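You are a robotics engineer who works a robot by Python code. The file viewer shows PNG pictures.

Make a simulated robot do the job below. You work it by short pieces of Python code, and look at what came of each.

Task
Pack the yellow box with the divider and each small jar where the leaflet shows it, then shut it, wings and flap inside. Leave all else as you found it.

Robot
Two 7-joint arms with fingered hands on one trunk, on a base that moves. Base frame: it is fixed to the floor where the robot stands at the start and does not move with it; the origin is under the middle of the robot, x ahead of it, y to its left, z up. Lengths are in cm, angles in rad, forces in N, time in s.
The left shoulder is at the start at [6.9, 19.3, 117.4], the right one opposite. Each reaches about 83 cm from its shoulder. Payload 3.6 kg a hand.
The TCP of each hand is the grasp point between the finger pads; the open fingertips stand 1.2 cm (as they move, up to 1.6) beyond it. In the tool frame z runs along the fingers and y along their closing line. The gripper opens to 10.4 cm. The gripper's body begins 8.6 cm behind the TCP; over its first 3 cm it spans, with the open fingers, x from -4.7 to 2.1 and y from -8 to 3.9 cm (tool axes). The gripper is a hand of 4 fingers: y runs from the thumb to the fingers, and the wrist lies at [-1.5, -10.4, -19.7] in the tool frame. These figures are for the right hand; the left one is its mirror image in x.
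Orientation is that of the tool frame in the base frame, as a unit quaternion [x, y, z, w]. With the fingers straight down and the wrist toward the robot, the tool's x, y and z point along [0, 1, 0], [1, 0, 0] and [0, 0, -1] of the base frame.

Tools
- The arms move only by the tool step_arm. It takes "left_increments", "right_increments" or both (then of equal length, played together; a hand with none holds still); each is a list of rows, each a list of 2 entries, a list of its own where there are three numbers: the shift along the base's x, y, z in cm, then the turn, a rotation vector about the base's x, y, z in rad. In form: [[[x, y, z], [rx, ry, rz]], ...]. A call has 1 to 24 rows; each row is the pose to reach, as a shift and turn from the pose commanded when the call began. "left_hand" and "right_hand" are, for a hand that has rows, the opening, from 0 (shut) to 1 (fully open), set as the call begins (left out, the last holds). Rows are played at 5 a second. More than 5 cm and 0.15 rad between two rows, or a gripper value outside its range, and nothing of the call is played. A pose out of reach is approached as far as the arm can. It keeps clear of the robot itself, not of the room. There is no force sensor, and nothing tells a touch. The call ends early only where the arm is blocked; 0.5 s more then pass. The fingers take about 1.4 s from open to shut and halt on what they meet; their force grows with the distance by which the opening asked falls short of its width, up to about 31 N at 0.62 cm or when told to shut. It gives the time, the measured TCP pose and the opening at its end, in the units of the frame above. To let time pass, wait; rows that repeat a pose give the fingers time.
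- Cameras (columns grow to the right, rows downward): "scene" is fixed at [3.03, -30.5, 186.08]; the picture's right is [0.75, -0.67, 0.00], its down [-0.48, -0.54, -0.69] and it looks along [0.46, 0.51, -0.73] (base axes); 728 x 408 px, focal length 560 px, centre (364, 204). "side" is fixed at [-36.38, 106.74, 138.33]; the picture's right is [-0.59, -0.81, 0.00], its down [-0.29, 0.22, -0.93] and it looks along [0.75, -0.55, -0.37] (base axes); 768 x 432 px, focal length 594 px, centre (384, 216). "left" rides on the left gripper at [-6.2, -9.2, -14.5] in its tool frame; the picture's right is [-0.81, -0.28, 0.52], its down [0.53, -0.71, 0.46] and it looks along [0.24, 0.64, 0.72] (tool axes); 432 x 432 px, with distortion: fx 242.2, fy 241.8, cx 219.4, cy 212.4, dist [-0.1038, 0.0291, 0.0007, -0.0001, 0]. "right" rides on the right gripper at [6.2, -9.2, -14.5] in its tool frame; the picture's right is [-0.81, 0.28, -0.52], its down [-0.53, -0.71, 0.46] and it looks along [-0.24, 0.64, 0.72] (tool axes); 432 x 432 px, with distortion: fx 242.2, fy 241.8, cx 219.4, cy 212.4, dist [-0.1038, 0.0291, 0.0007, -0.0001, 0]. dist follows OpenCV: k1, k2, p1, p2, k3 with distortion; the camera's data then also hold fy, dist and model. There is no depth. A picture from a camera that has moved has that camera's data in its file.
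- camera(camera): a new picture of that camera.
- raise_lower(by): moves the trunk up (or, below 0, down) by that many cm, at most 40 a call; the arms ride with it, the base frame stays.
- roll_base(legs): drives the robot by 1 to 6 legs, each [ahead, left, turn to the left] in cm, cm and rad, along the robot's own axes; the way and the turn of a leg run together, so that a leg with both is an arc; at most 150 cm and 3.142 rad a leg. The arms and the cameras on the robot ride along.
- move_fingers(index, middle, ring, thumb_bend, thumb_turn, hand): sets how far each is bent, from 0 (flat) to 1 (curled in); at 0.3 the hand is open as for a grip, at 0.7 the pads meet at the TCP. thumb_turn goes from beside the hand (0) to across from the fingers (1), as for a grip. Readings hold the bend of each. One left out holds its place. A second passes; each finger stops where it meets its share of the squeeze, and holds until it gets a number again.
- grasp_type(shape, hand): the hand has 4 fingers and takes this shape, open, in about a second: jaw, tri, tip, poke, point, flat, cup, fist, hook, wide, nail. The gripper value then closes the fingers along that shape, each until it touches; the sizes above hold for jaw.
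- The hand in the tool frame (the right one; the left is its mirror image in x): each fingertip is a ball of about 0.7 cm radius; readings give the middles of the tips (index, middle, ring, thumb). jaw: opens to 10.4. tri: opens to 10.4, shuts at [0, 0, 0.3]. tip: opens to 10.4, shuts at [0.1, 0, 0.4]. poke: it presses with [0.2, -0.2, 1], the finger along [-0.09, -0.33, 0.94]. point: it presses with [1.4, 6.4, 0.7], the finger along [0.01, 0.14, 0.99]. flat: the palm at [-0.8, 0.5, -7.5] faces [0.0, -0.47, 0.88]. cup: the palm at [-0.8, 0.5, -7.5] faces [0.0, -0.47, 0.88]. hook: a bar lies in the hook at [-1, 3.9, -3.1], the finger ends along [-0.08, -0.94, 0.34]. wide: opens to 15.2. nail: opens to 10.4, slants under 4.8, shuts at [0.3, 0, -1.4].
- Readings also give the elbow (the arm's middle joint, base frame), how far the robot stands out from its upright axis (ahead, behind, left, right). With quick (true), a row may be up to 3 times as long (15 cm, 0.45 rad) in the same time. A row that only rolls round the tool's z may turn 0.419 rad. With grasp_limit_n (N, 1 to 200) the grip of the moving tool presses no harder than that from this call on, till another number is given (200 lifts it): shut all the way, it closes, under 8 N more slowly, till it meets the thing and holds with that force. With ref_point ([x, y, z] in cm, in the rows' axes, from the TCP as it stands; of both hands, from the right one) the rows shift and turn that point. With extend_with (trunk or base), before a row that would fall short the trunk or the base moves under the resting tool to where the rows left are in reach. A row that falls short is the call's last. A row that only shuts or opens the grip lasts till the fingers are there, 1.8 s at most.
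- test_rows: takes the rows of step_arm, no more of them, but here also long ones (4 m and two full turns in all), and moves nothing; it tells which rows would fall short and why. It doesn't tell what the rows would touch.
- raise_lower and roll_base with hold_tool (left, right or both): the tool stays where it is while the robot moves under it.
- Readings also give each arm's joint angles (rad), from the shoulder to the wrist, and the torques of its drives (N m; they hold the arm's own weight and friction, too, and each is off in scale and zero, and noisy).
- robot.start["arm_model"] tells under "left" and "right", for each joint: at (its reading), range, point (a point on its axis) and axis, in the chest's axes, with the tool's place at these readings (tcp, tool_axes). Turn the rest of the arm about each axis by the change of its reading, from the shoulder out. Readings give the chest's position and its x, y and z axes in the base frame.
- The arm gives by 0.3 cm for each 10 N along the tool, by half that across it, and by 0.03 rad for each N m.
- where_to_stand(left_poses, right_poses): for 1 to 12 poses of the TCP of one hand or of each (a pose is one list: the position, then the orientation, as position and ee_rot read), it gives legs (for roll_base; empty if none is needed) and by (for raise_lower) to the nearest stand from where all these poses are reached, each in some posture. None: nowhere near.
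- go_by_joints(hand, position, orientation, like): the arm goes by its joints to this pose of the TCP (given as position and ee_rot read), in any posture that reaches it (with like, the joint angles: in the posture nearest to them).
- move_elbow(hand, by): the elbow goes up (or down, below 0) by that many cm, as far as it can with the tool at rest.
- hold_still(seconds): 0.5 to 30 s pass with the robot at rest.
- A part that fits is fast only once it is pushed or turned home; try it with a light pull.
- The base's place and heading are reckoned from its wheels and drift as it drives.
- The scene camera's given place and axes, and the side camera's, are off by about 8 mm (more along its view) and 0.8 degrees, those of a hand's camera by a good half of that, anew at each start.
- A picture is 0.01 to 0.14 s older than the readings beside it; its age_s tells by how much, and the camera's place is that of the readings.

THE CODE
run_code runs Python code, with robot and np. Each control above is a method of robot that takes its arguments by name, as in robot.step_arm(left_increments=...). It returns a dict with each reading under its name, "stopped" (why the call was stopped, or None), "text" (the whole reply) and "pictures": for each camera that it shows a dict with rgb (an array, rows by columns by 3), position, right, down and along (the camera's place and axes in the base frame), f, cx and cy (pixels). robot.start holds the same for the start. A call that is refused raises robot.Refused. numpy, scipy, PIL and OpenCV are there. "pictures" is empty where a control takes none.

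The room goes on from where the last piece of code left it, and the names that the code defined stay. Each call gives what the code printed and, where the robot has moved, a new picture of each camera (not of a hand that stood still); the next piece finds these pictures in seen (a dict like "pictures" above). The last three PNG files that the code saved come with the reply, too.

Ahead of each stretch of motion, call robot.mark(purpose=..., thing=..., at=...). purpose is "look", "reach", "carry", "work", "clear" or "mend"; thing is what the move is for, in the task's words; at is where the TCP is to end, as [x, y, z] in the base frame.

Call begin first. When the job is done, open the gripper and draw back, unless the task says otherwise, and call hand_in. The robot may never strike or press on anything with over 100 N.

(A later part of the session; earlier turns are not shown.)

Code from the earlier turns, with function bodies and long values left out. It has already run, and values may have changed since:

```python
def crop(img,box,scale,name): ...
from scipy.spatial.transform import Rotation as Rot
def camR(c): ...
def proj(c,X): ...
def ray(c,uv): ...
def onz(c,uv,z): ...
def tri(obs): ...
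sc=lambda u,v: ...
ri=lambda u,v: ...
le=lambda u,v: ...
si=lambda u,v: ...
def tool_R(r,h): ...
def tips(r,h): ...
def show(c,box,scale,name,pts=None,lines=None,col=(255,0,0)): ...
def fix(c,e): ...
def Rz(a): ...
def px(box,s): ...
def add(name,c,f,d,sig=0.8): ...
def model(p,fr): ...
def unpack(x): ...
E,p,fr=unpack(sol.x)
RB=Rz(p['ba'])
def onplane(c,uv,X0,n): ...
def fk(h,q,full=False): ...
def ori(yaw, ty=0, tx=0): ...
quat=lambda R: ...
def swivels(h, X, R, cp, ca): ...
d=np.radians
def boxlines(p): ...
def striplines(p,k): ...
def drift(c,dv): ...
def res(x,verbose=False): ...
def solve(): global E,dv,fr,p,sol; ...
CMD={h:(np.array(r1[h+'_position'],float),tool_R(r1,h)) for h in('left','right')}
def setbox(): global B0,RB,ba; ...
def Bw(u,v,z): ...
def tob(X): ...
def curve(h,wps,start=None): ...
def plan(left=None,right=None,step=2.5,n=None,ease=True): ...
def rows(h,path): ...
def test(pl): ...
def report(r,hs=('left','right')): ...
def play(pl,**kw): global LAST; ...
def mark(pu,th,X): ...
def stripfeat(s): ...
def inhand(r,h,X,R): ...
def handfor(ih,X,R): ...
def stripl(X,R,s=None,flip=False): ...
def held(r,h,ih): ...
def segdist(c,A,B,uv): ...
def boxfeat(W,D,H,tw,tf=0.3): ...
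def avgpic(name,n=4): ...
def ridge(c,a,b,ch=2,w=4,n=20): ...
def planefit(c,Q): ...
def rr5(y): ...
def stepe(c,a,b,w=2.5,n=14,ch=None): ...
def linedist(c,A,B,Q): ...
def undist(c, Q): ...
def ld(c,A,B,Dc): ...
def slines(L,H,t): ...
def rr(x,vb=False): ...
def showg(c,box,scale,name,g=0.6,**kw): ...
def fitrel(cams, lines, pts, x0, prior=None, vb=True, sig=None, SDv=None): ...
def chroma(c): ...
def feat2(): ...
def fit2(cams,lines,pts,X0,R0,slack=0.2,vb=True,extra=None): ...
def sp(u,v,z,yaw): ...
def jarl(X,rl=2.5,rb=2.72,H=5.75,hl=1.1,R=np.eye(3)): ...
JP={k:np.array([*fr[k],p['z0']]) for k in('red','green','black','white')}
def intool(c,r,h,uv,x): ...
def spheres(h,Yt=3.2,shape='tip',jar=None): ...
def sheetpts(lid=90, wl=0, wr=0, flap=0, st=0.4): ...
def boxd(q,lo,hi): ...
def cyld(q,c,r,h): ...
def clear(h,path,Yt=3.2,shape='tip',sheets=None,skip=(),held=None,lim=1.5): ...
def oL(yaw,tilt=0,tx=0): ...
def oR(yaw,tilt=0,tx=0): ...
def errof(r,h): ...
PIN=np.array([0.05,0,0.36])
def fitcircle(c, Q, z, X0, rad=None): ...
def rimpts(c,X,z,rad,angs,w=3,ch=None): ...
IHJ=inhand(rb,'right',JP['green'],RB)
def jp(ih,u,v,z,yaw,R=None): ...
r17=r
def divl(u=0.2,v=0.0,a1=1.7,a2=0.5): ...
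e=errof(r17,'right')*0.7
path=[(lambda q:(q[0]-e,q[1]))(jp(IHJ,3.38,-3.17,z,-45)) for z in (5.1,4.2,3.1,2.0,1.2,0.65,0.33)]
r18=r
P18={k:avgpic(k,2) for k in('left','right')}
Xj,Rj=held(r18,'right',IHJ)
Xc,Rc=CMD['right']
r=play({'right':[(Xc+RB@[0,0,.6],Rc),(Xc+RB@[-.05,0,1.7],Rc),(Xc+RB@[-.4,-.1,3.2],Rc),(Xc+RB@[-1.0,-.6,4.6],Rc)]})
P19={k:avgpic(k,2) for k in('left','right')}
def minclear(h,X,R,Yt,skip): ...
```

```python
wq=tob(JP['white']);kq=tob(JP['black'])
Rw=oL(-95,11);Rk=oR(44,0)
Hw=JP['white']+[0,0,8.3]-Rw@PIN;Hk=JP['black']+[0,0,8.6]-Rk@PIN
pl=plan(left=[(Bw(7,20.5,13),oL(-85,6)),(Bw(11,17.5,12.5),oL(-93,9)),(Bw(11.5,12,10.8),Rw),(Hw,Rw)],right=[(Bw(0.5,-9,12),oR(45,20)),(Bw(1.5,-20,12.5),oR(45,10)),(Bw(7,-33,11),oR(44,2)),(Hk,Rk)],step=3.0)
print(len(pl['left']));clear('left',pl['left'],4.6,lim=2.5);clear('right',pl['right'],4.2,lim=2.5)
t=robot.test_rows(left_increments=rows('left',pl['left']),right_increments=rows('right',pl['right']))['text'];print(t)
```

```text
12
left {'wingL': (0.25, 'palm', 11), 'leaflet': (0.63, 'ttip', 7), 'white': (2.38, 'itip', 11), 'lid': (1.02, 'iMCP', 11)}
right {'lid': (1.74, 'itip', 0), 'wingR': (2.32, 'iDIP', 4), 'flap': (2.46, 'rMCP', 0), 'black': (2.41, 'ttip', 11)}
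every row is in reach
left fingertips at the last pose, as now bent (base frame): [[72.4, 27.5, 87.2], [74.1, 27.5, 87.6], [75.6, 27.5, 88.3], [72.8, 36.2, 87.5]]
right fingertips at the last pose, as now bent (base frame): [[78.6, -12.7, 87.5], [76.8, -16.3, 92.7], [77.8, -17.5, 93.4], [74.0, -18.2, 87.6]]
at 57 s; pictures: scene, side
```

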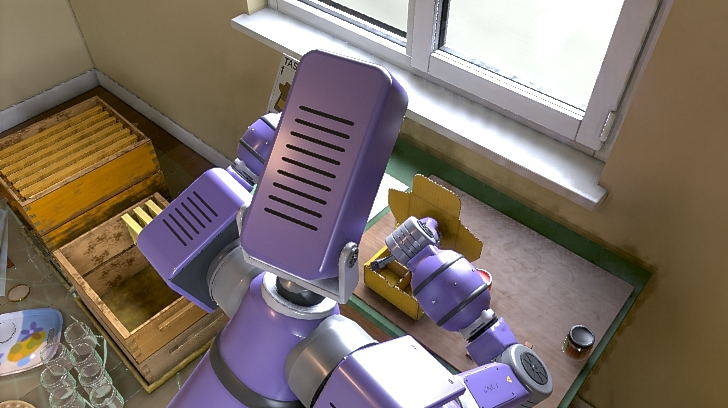

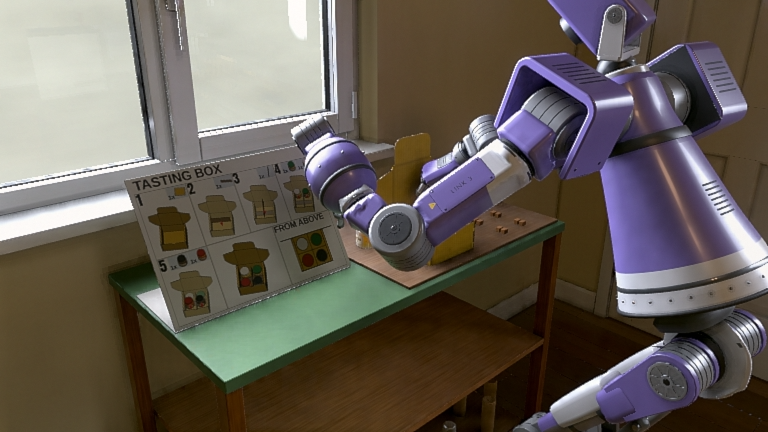

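```python
Rw=oL(-95,10);Hw=JP['white']+[0,0,8.3]-Rw@PIN
pl=plan(left=[(Bw(6.5,20.5,15),oL(-85,4)),(Bw(10.6,16,16),oL(-93,6)),(Bw(11.5,11.3,13),oL(-95,9)),(Hw,Rw)],right=[(Bw(0.5,-9,12),oR(45,20)),(Bw(1.5,-20,12.5),oR(45,10)),(Bw(7,-33,11),oR(44,2)),(Hk,Rk)],step=2.7)
print(len(pl['left']));clear('left',pl['left'][:-2],4.6,lim=3);clear('left',pl['left'][-2:],4.6,lim=3)
mark('reach','white jar',JP['white']+[0,0,5.5])
r=robot.grasp_type(shape='tip',hand='left');report(r,['left'])
r=play(pl,left_hand=0.66,right_hand=0.66);r20=r
P20={k:avgpic(k,3) for k in('left','right')}
show(fix(P20['left'],E['left']),(150,130,350,360),5,'a.png',pts=tips(r20,'left'),lines=jarl(JP['white'],2.5,2.7,5.8,1.0))
show(fix(P20['right'],E['right']),(100,150,300,380),5,'b.png',pts=tips(r20,'right'),lines=jarl(JP['black'],2.5,2.7,5.8,1.0))
```

```text
14
left {'wingL': (0.79, 'iMCP', 11), 'leaflet': (2.59, 'ttip', 8), 'lid': (1.45, 'iMCP', 11), 'flap': (2.06, 'iMCP', 10)}
left {'lid': (1.1, 'iMCP', 1), 'wingL': (0.43, 'palm', 1), 'white': (2.38, 'itip', 1), 'flap': (2.31, 'palm', 0)}
t 57.7 stopped None
left [63.53 41.99 92.14] box [ 3.13 21.91 13.17] err [-0.04 -0.02  0.22] [-0.11 -0.02 -0.07] gap 9.72 q [ 0.84  0.85  0.09  1.69  1.45 -1.72 -0.92] elb [34.56, 50.83, 99.38]
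   tips [[0.02, 5.84, 0.11], [0.88, -0.3, -4.63], [2.48, -0.84, -5.04], [0.01, -5.92, 0.1]] bend [0.3, 0.92, 0.92, 0.35, 0.98] tq [7.32, 7.25, 4.07, 2.9, 0.42, 0.45, 0.05]
t 61.1 stopped None
left [72.89 31.83 87.71] box [11.28 10.76  8.74] err [0.02 0.09 0.09] [-0.02 -0.33  0.14] gap 6.73 q [ 1.17  0.65 -0.35  1.42  1.37 -1.59 -1.3 ] elb [42.91, 45.46, 99.65]
   tips [[-0.07, 4.12, 0.39], [0.98, -0.42, -4.69], [2.46, -0.75, -5.58], [0.06, -4.28, 0.24]] bend [0.44, 0.93, 0.95, 0.44, 1.0] tq [9.72, 4.42, 4.09, 3.85, 0.41, 0.41, 0.12]
right [ 76.46 -15.44  87.99] box [  9.5  -36.61   9.02] err [0.09 0.09 0.06] [ 0.22 -0.08  0.27] gap 6.91 q [ 1.35  0.82 -0.76  1.43  1.4  -1.17 -0.55] elb [43.53, -32.59, 104.39]
   tips [[-0.03, 4.13, 0.34], [-0.94, -0.36, -4.87], [-2.48, -0.75, -5.52], [0.06, -4.24, 0.33]] bend [0.43, 0.93, 0.95, 0.44, 0.99] tq [14.24, 6.12, 6.71, 2.97, 0.24, 0.65, 0.07]
at 61 s; pictures: scene, right, left, side, a.png, b.png
```

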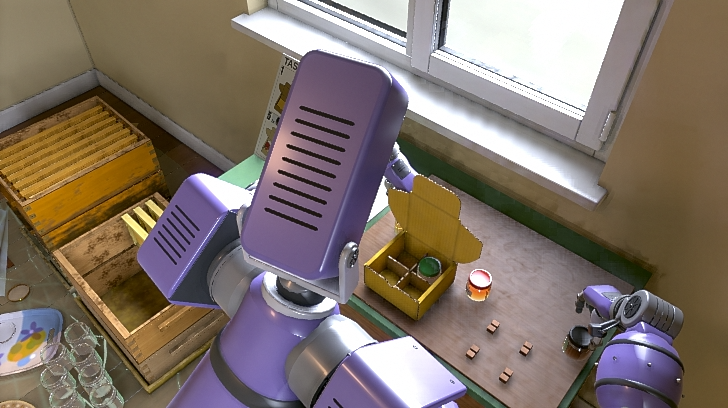

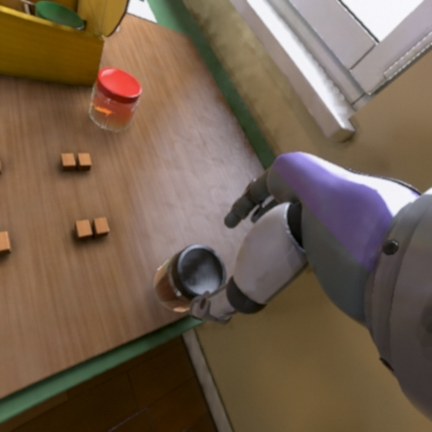

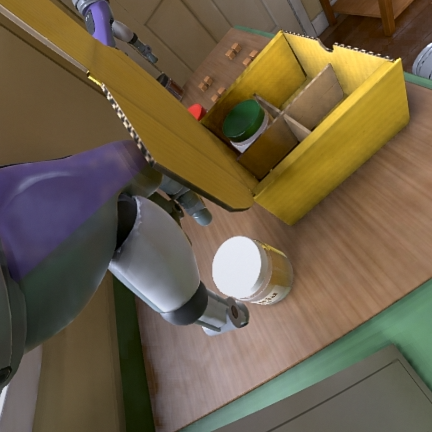

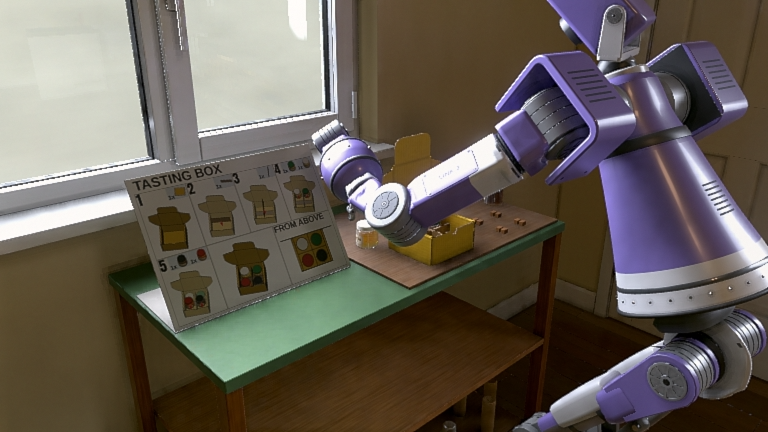

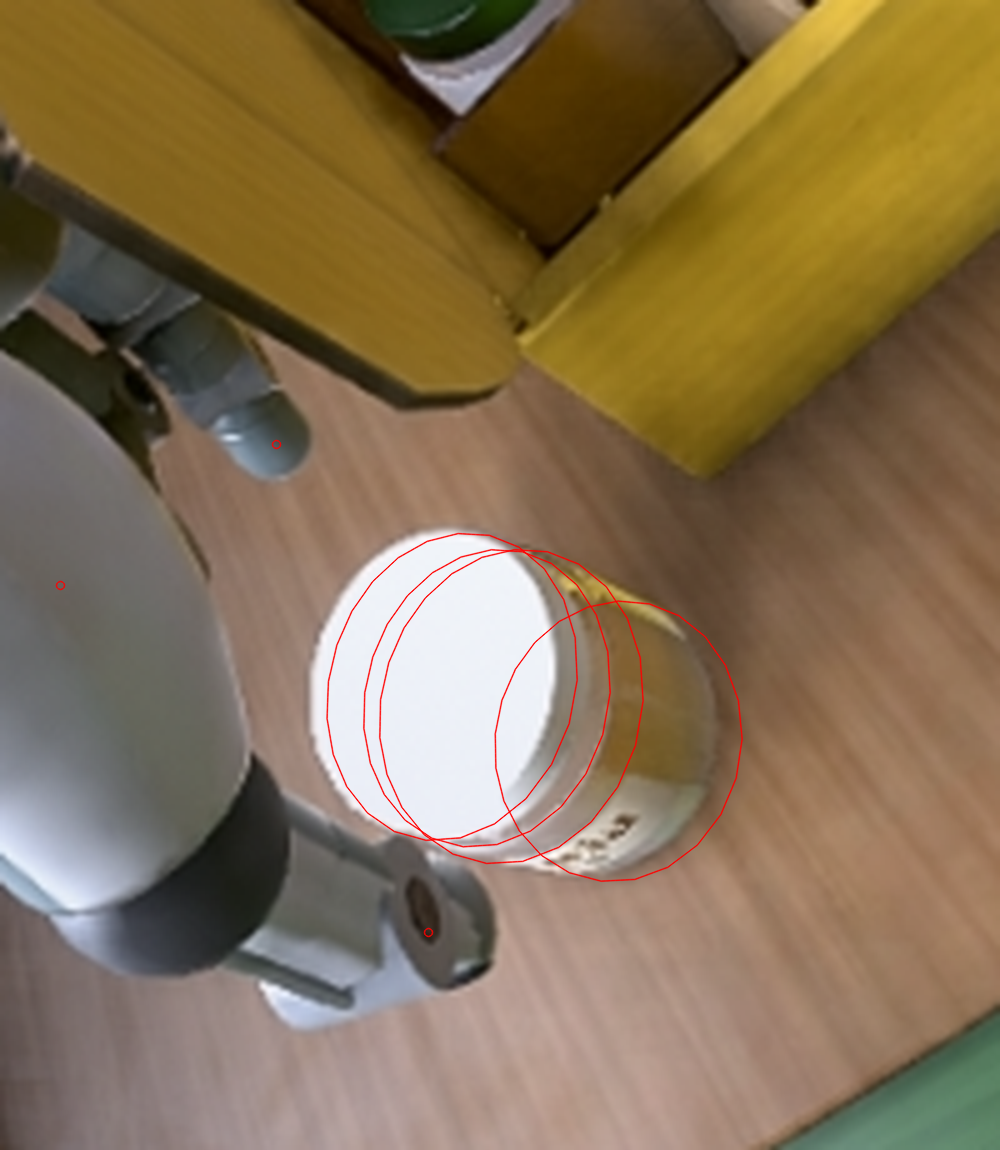

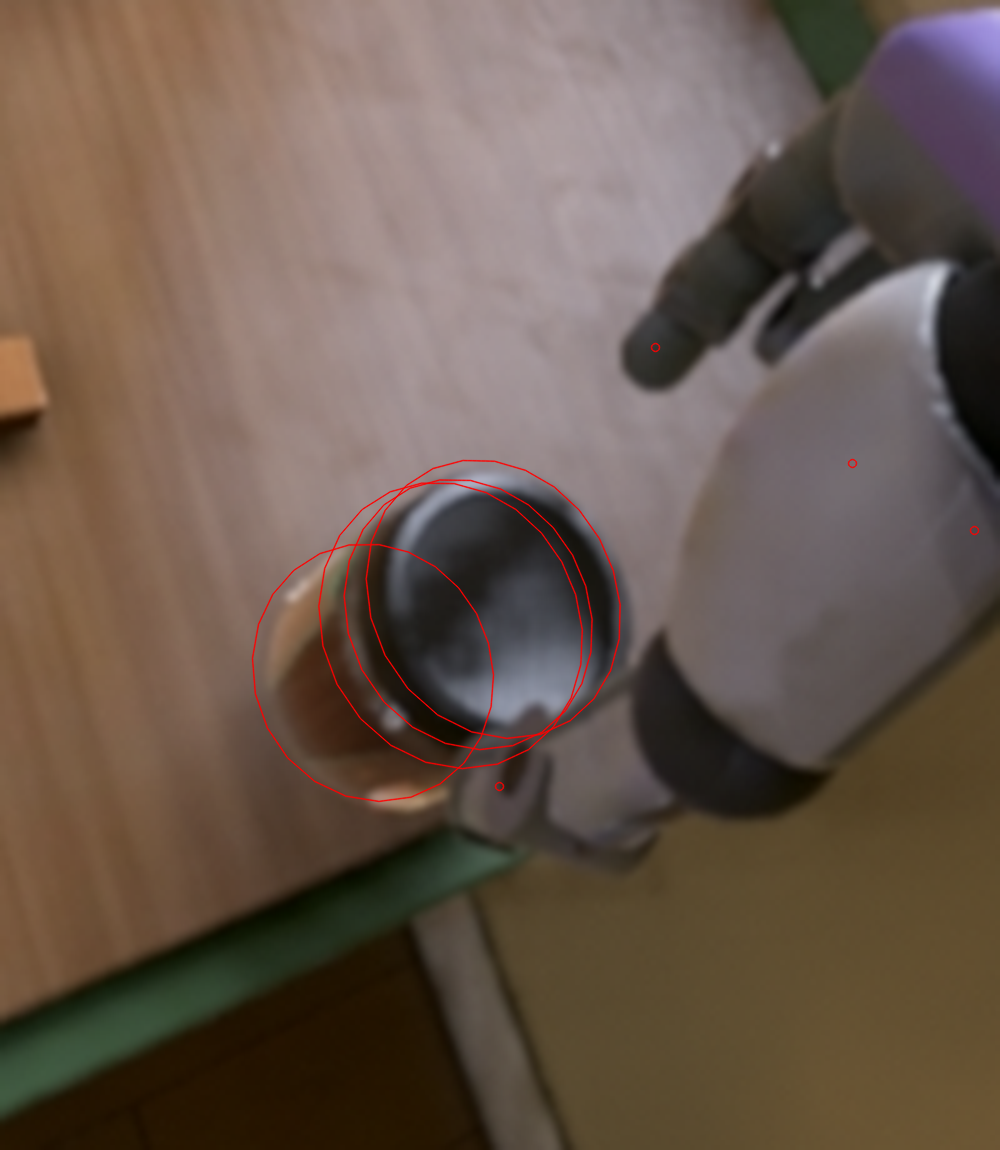

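```python
cl=fix(P20['left'],E['left']);cr=fix(P20['right'],E['right'])
f=px((150,130),5)
Q=[f(*v) for v in((450,529),(400,540),(345,590),(316,650),(311,700),(325,770),(365,820),(415,839),(470,828),(525,770),(553,700),(553,630),(530,570),(495,540))]
for z in(5.7,5.85): print(fitcircle(cl,Q,p['z0']+z,JP['white']))
f=px((100,150),5)
Q=[f(*v) for v in((485,470),(430,487),(393,535),(383,590),(395,650),(430,705),(475,735),(540,480),(595,530),(622,590),(628,640))]
for z in(5.7,5.85): print(fitcircle(cr,Q,p['z0']+z,JP['black']))
print(JP)
print(onz(cr,(186,340),0),onz(cr,(220,430),0))
show(cl,(90,0,420,240),3.5,'a.png',lines=boxlines(p))
```

```text
(array([73.34, 31.44,  2.55]), np.float64(0.025502232960260014))
(array([73.25, 31.52,  2.53]), np.float64(0.025271908172859656))
(array([ 76.58, -15.67,   2.46]), np.float64(0.025428842691860562))
(array([ 76.48, -15.69,   2.44]), np.float64(0.025222346168869144))
{'red': array([72.21,  7.57, 78.97]), 'green': array([66.52, 17.15, 79.27]), 'black': array([ 76.34, -15.5 ,  78.97]), 'white': array([72.98, 31.74, 78.97])}
[111.7  -27.94   0.  ] [116.1  -64.29   0.  ]
at 61 s; pictures: a.png
```

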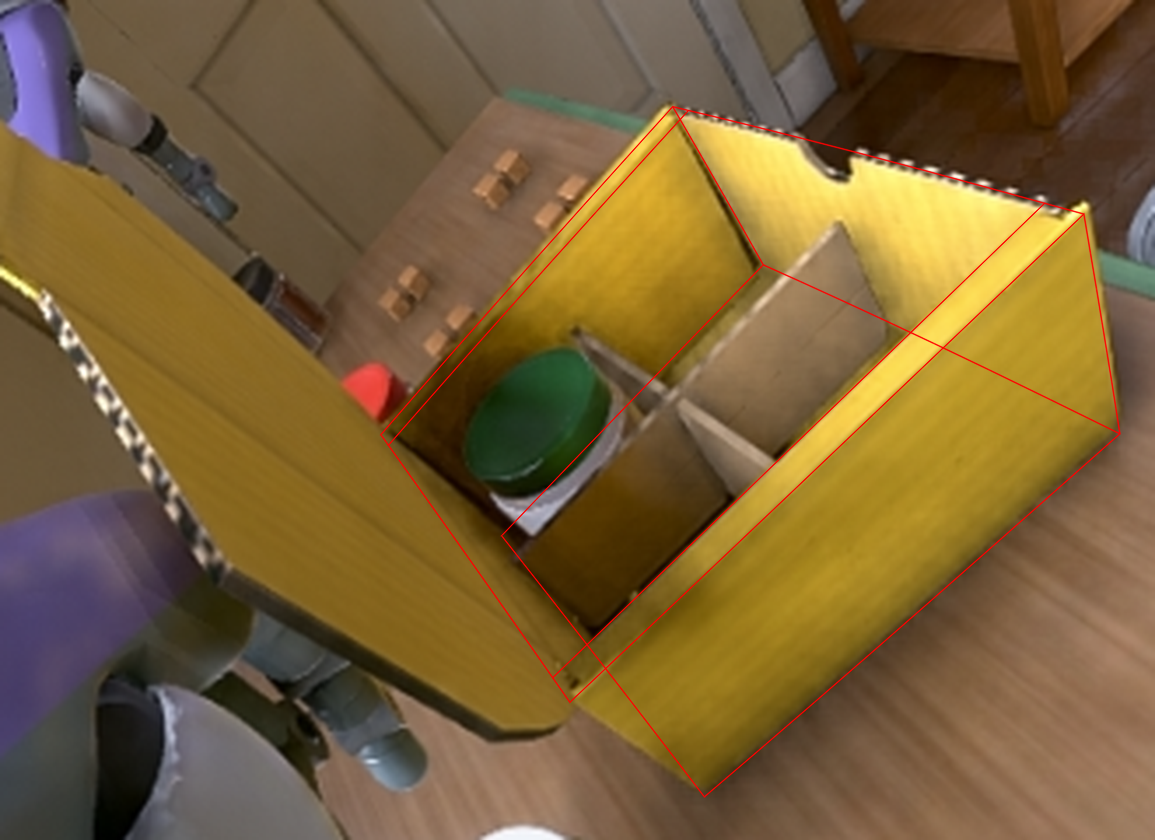

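```python
JP['white']=np.array([73.22,31.56,p['z0']]);JP['black']=np.array([76.48,-15.66,p['z0']])
PINL=np.array([-0.03,0,0.35])
Xw=JP['white']+[0,0,5.15]-Rw@PINL-0.6*errof(r20,'left')
r=play(plan(left=[(Xw,Rw)],n=4));print(tob(tips(r,'left')))
tz=tob(tips(r,'left'))[[0,3],2].mean()
if 4.9<tz<5.35:
    r=play({'left':[CMD['left']]},left_hand=0.0,grasp_limit_n=14);print(tob(tips(r,'left')))
rb=r;Pb=avgpic('left',2)
show(fix(Pb,E['left']),(150,150,330,350),6,'a.png',pts=tips(rb,'left'),lines=jarl(JP['white'],2.5,2.7,5.85,1.0))
```

```text
t 62.3 stopped None
left [73.32 31.76 84.56] box [11.7  10.65  5.59] err [0.14 0.26 0.14] [-0.02 -0.21  0.14] gap 6.73 q [ 1.14  0.63 -0.36  1.36  1.34 -1.53 -1.36] elb [42.53, 44.86, 98.74]
   tips [[-0.07, 4.12, 0.39], [0.98, -0.42, -4.69], [2.46, -0.75, -5.58], [0.06, -4.28, 0.24]] bend [0.44, 0.93, 0.95, 0.44, 1.0] tq [9.95, 3.85, 3.8, 3.85, 0.42, 0.42, 0.06]
[[11.35  6.54  5.19]
 [11.87 11.06 10.38]
 [13.19 11.27 11.51]
 [12.17 14.9   5.36]]
t 64.2 stopped None
left [73.3  31.74 84.58] box [11.68 10.63  5.61] err [0.12 0.24 0.16] [-0.03 -0.1   0.25] gap 4.32 q [ 1.14  0.63 -0.36  1.36  1.34 -1.53 -1.36] elb [42.53, 44.86, 98.74]
   tips [[0.03, 2.95, 0.37], [0.89, -0.39, -5.23], [2.49, -0.66, -6.11], [-0.01, -3.04, 0.34]] bend [0.53, 0.97, 0.99, 0.54, 1.0] tq [10.38, 4.2, 4.18, 3.76, 0.41, 0.39, 0.02]
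[[11.53  7.68  5.25]
 [11.67 11.02 10.91]
 [13.11 11.18 12.06]
 [11.98 13.65  5.27]]
at 64 s; pictures: scene, left, side, a.png
```

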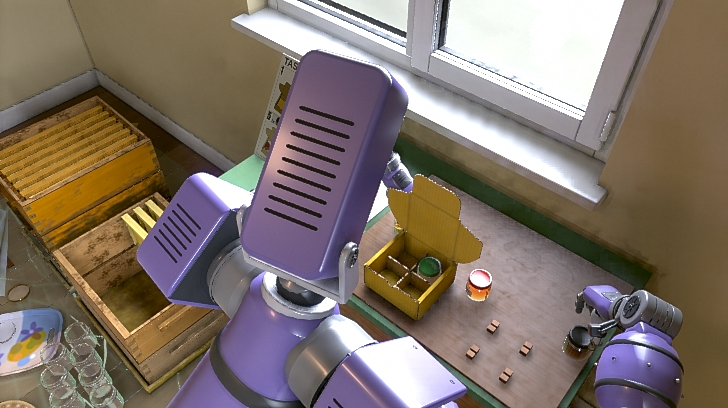

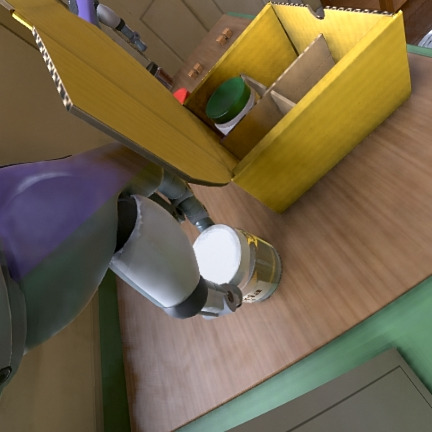

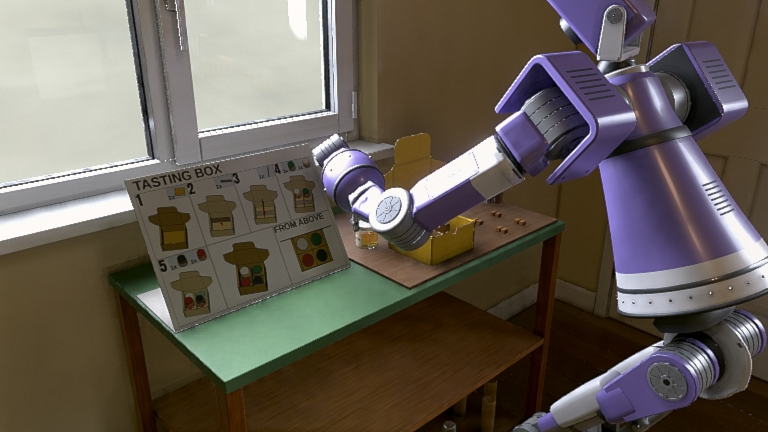

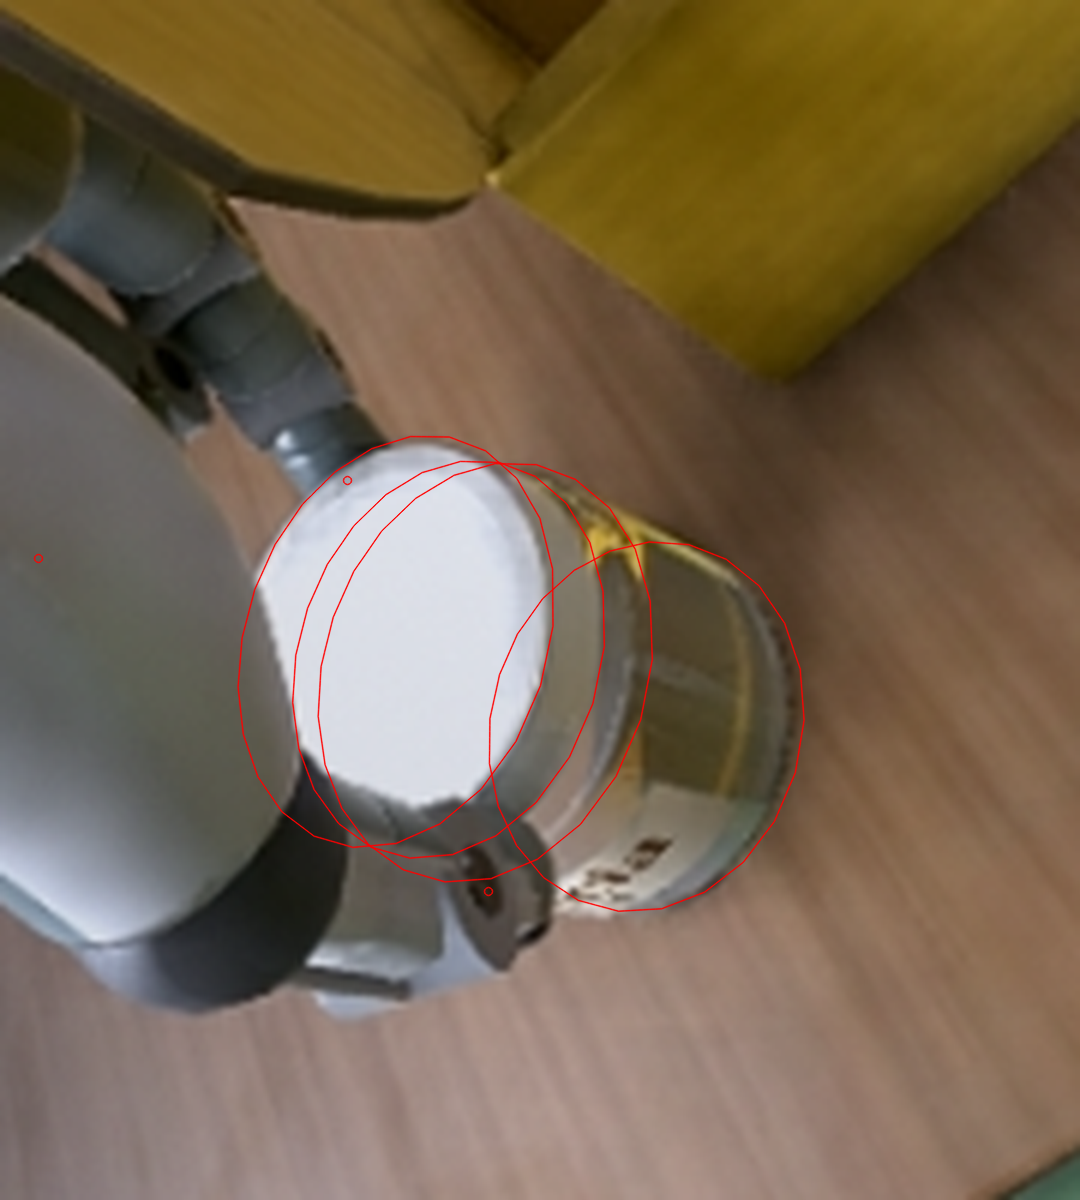

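```python
Jw=JP['white']+RB@[0.1,0.1,0]
IHW=inhand(rb,'left',Jw,RB)
mark('carry','white jar',Bw(3.2,3.1,5.9))
Xc,Rc=CMD['left']
r=play({'left':[(Xc+[0,0,.5],Rc),(Xc+RB@[0,.1,1.3],Rc),(Xc+RB@[0,.3,2.0],Rc)]});rc=r
Pc=avgpic('left',2);Xj,Rj=held(rc,'left',IHW)
show(fix(Pc,E['left']),(150,150,330,350),6,'a.png',lines=jarl(Xj,2.5,2.7,5.85,1.0,Rj))
# extra lean of 4 degrees toward the index side (front right) for the placing
ax=np.array([np.cos(d(-45)),np.sin(d(-45)),0]);RT=Rot.from_rotvec(ax*d(4)).as_matrix();print(RT@[0,0,1])
pl=plan(left=[jp(IHW,11.6,12.5,6.5,2),jp(IHW,9.8,17.8,10,6),jp(IHW,5,20.3,10,15),jp(IHW,0,15,9.5,30),jp(IHW,1.2,6.5,8.9,45,RT),jp(IHW,3.0,3.45,7.9,50,RT),jp(IHW,3.3,3.4,5.7,50,RT)],step=2.6)
print(len(pl['left']));clear('left',pl['left'][:-3],3.0,skip=('white',),held=IHW,lim=2.5);clear('left',pl['left'][-3:],3.0,skip=('white',),held=IHW,lim=2.5)
print(robot.test_rows(left_increments=rows('left',pl['left']))['text'])
```

```text
t 65.3 stopped None
left [73.04 31.87 86.69] box [11.44 10.79  7.72] err [-0.1   0.07  0.27] [-0.14 -0.21  0.13] gap 4.32 q [ 1.16  0.65 -0.35  1.39  1.36 -1.57 -1.33] elb [42.96, 45.21, 99.26]
   tips [[0.0, 2.9, 0.27], [0.94, -0.28, -5.84], [2.45, -0.37, -6.44], [-0.01, -3.04, 0.34]] bend [0.53, 1.0, 1.0, 0.54, 1.0] tq [11.2, 3.98, 4.05, 3.59, 0.53, 0.47, 0.02]
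[-0.05 -0.05  1.  ]
16
left {'lid': (1.68, 'iMCP', 0), 'wingL': (0.77, 'palm', 0), 'wallL': (1.78, 'jar', 12), 'flap': (1.93, 'rMCP', 12), 'leaflet': (0.84, 'jar', 4)}
left {'lid': (-0.22, 'rMCP', 2), 'flap': (-0.04, 'rMCP', 1), 'wingL': (1.99, 'jar', 1), 'wallL': (0.76, 'jar', 2), 'wallB': (0.77, 'jar', 2), 'div': (0.94, 'jar', 2), 'green': (1.22, 'jar', 2)}
every row is in reach
left fingertips at the last pose, as now bent (base frame): [[67.7, 21.6, 90.0], [64.8, 23.2, 96.3], [65.6, 24.3, 97.3], [63.1, 25.3, 90.1]]
at 65 s; pictures: scene, left, side, a.png
```

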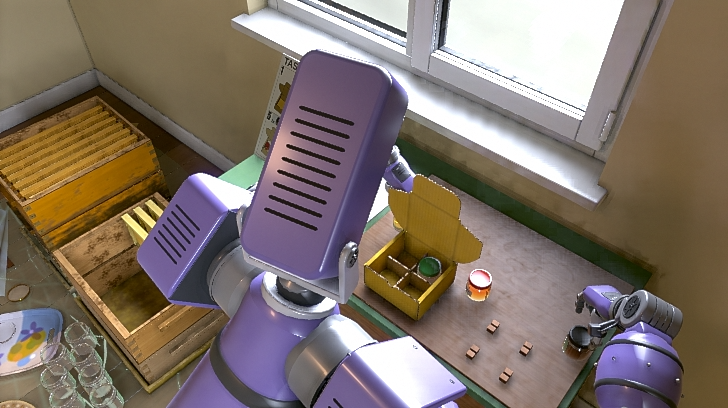

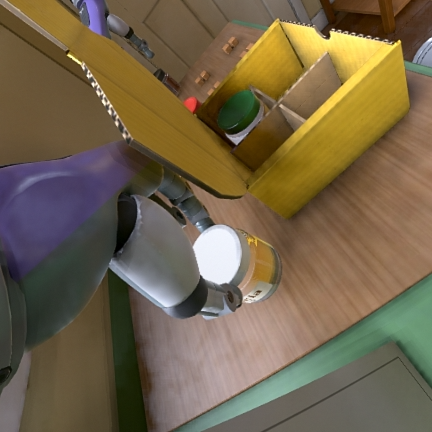

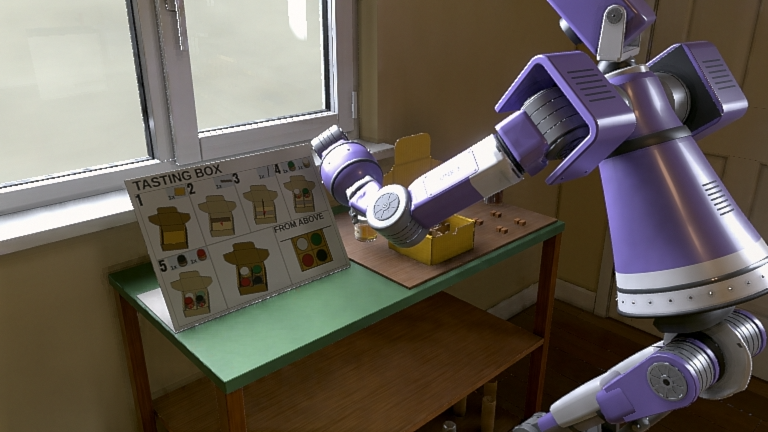

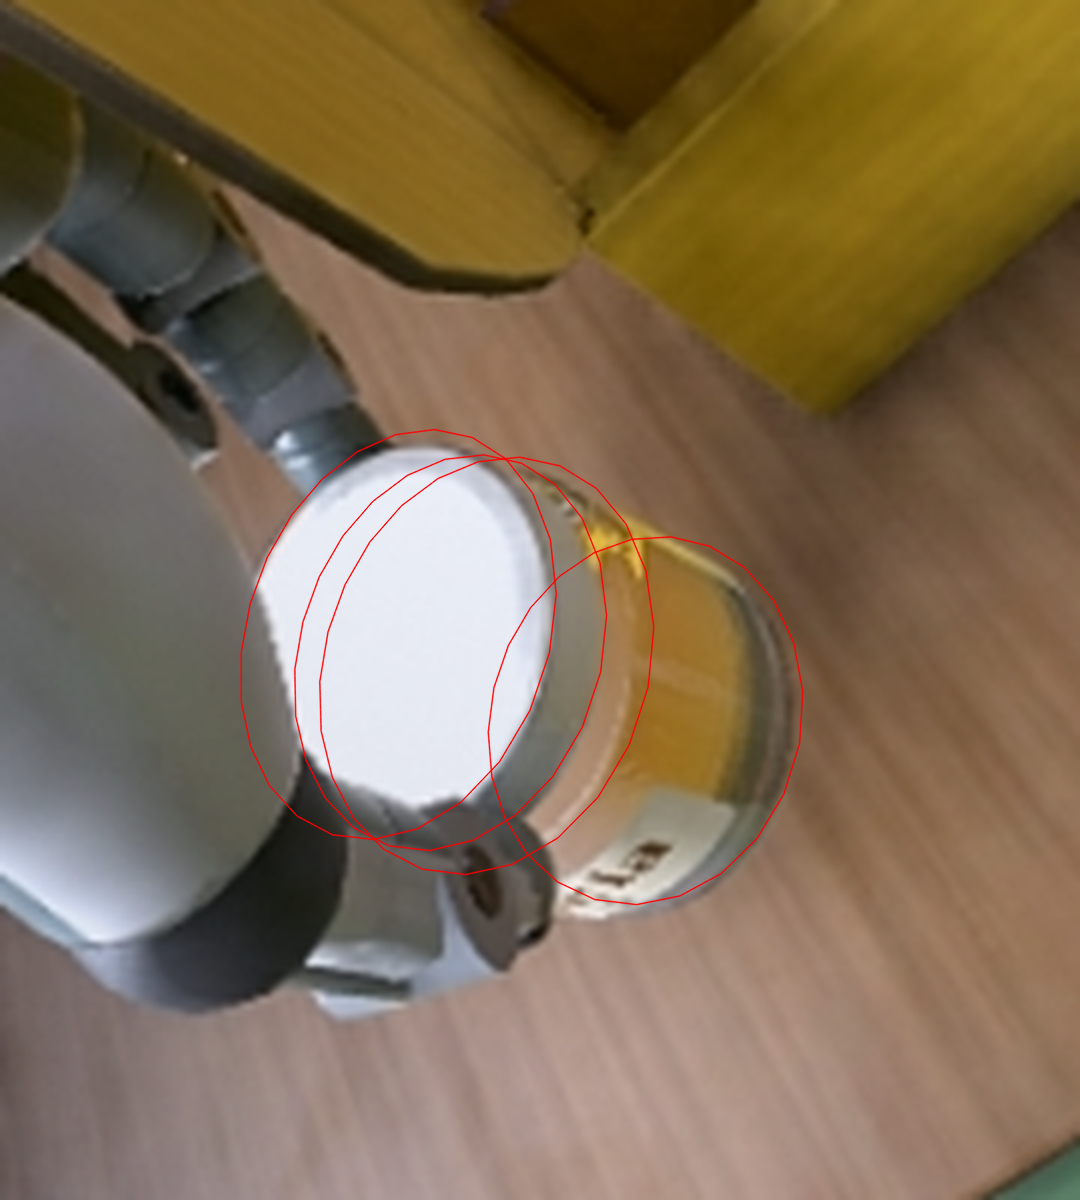

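```python
pl=plan(left=[jp(IHW,11.9,12.3,7.5,1),jp(IHW,9.8,17.8,12,6),jp(IHW,5,20.0,11.8,15),jp(IHW,0,15,10,30),jp(IHW,1.2,6.5,8.9,45,RT),jp(IHW,2.9,3.5,7.9,50,RT),jp(IHW,3.25,3.45,5.7,50,RT)],step=2.5)
clear('left',pl['left'][:-3],3.0,skip=('white',),held=IHW,lim=3)
r=play(pl);r21=r
P21={k:avgpic(k,3) for k in('left','scene')}
Xj,Rj=held(r21,'left',IHW);print(tob(Xj))
cl=fix(P21['left'],E['left'])
showg(cl,(130,60,432,400),3.5,'a.png',g=.7)
showg(cl,(130,60,432,400),3.5,'b.png',g=.7,lines=jarl(Xj,2.5,2.7,5.85,1.0,Rj)+boxlines(p)[:1]+divl(0.08))
show(P21['scene'],(355,165,495,330),6,'c.png')
```

```text
left {'lid': (1.63, 'iMCP', 0), 'wingL': (0.86, 'palm', 0), 'wallL': (1.78, 'jar', 13), 'flap': (1.91, 'rMCP', 13), 'leaflet': (1.6, 'jar', 5)}
t 69.3 stopped None
left [65.32 23.6  90.47] box [ 2.83  3.44 11.5 ] err [-0.11  0.21  0.2 ] [-0.19  0.13 -0.15] gap 4.29 q [ 0.91  0.65 -0.44  2.24  0.63 -1.55  0.04] elb [37.73, 45.26, 95.3]
   tips [[-0.1, 2.74, 0.44], [0.94, -0.28, -5.84], [2.45, -0.37, -6.44], [-0.09, -3.1, 0.24]] bend [0.53, 1.0, 1.0, 0.54, 1.0] tq [7.54, 3.45, 4.52, 3.71, -0.12, 0.79, 0.02]
[3.15 3.65 5.9 ]
at 69 s; pictures: scene, left, side, a.png, b.png, c.png
```

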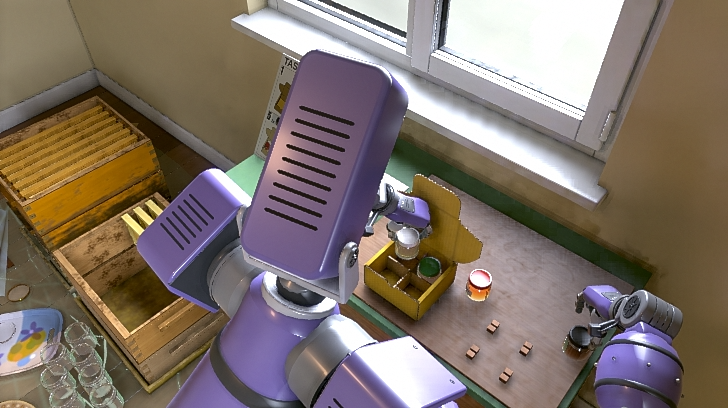

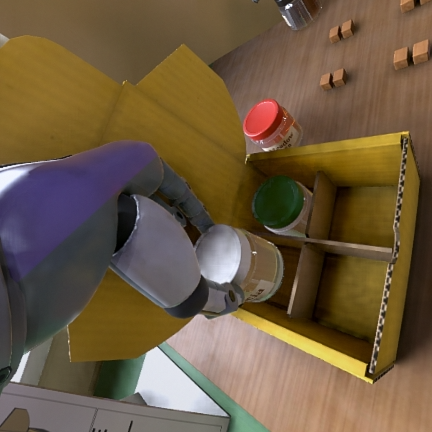

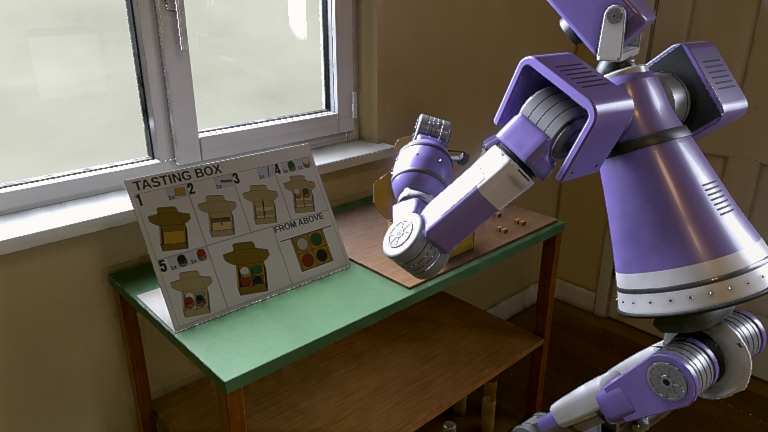

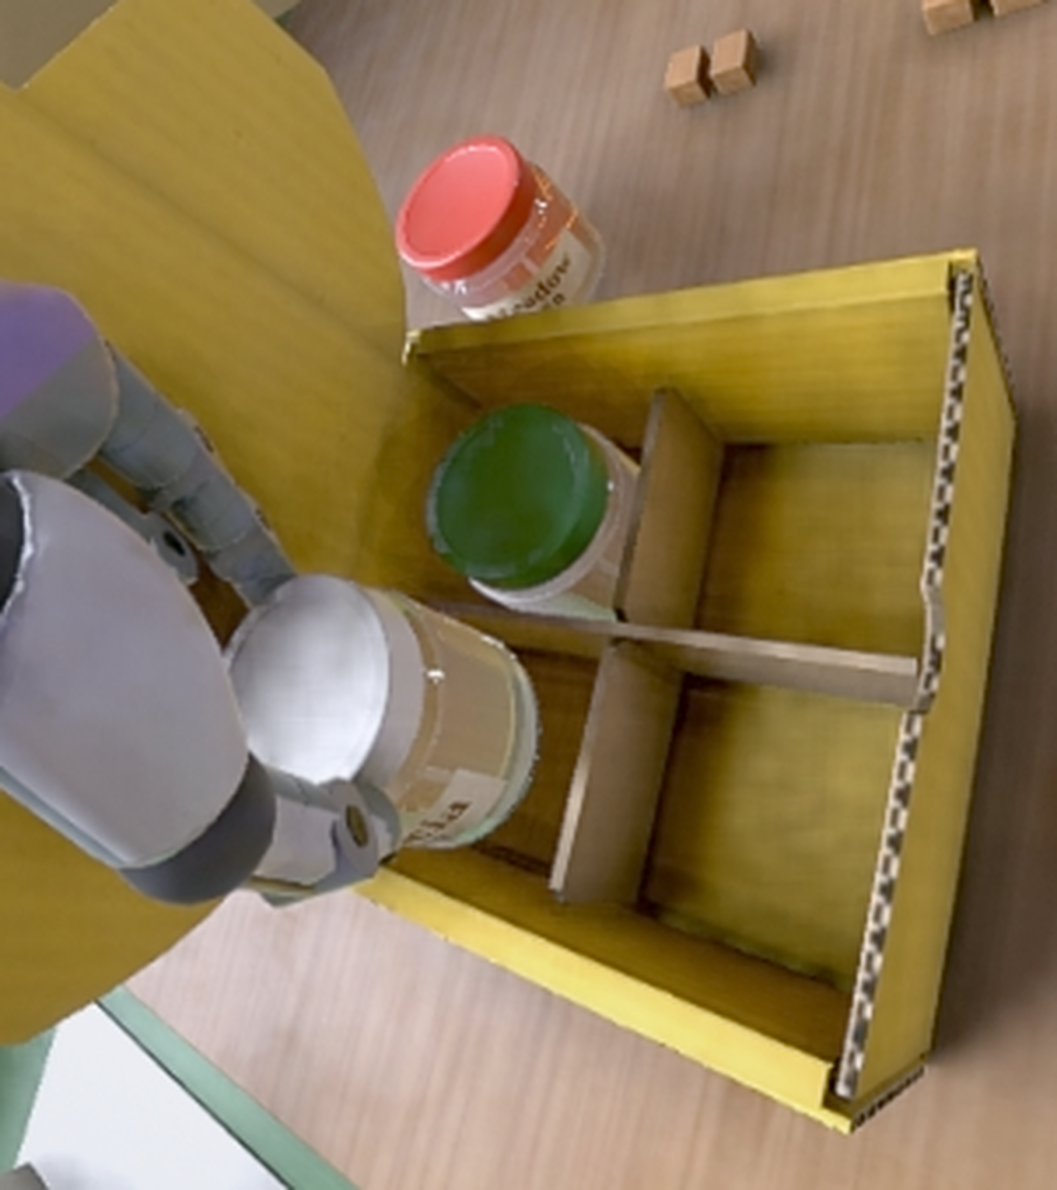

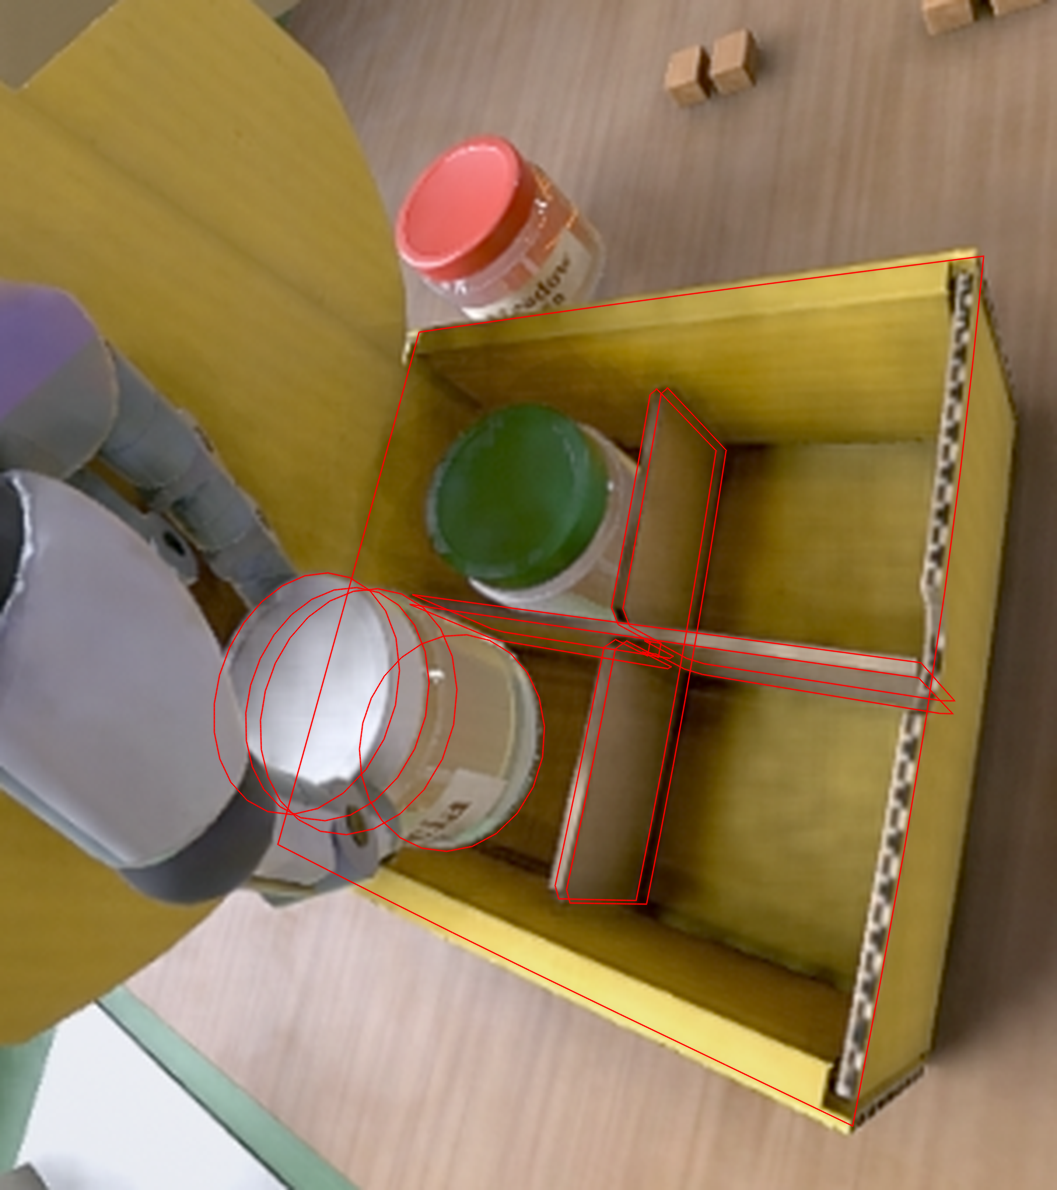

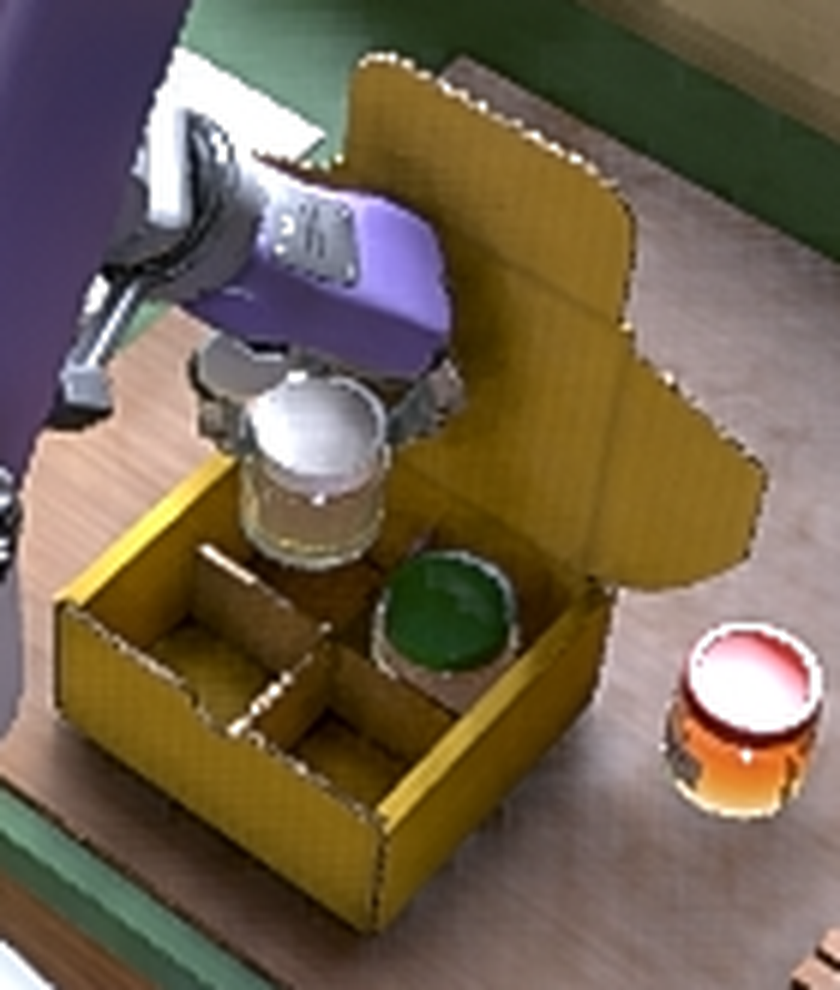

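```python
e=errof(r21,'left')*0.85
path=[(lambda q:(q[0]-e,q[1]))(jp(IHW,u,3.42,z,50,RT)) for u,z in ((3.4,5.2),(3.48,4.3),(3.5,3.2),(3.5,2.1),(3.5,1.3),(3.5,.8),(3.5,.5))]
r=play({'left':path});r22=r
P22={k:avgpic(k,2) for k in('left','scene')}
Xj,Rj=held(r22,'left',IHW);print(tob(Xj))
cl=fix(P22['left'],E['left'])
showg(cl,(130,60,432,420),3.3,'a.png',g=.7)
show(P22['scene'],(355,165,495,330),6,'c.png')
```

```text
t 70.9 stopped None
left [65.84 23.31 85.14] box [3.32 3.09 6.17] err [0.06 0.1  0.25] [-0.18  0.14 -0.25] gap 4.2 q [ 0.81  0.65 -0.48  2.16  0.54 -1.39  0.01] elb [35.09, 44.87, 93.65]
   tips [[-0.1, 2.74, 0.44], [0.94, -0.28, -5.84], [2.45, -0.37, -6.44], [-0.01, -3.03, 0.27]] bend [0.53, 1.0, 1.0, 0.54, 1.0] tq [7.42, 2.88, 4.22, 4.1, -0.19, 0.81, 0.08]
[3.63 3.31 0.57]
at 71 s; pictures: scene, left, side, a.png, c.png
```

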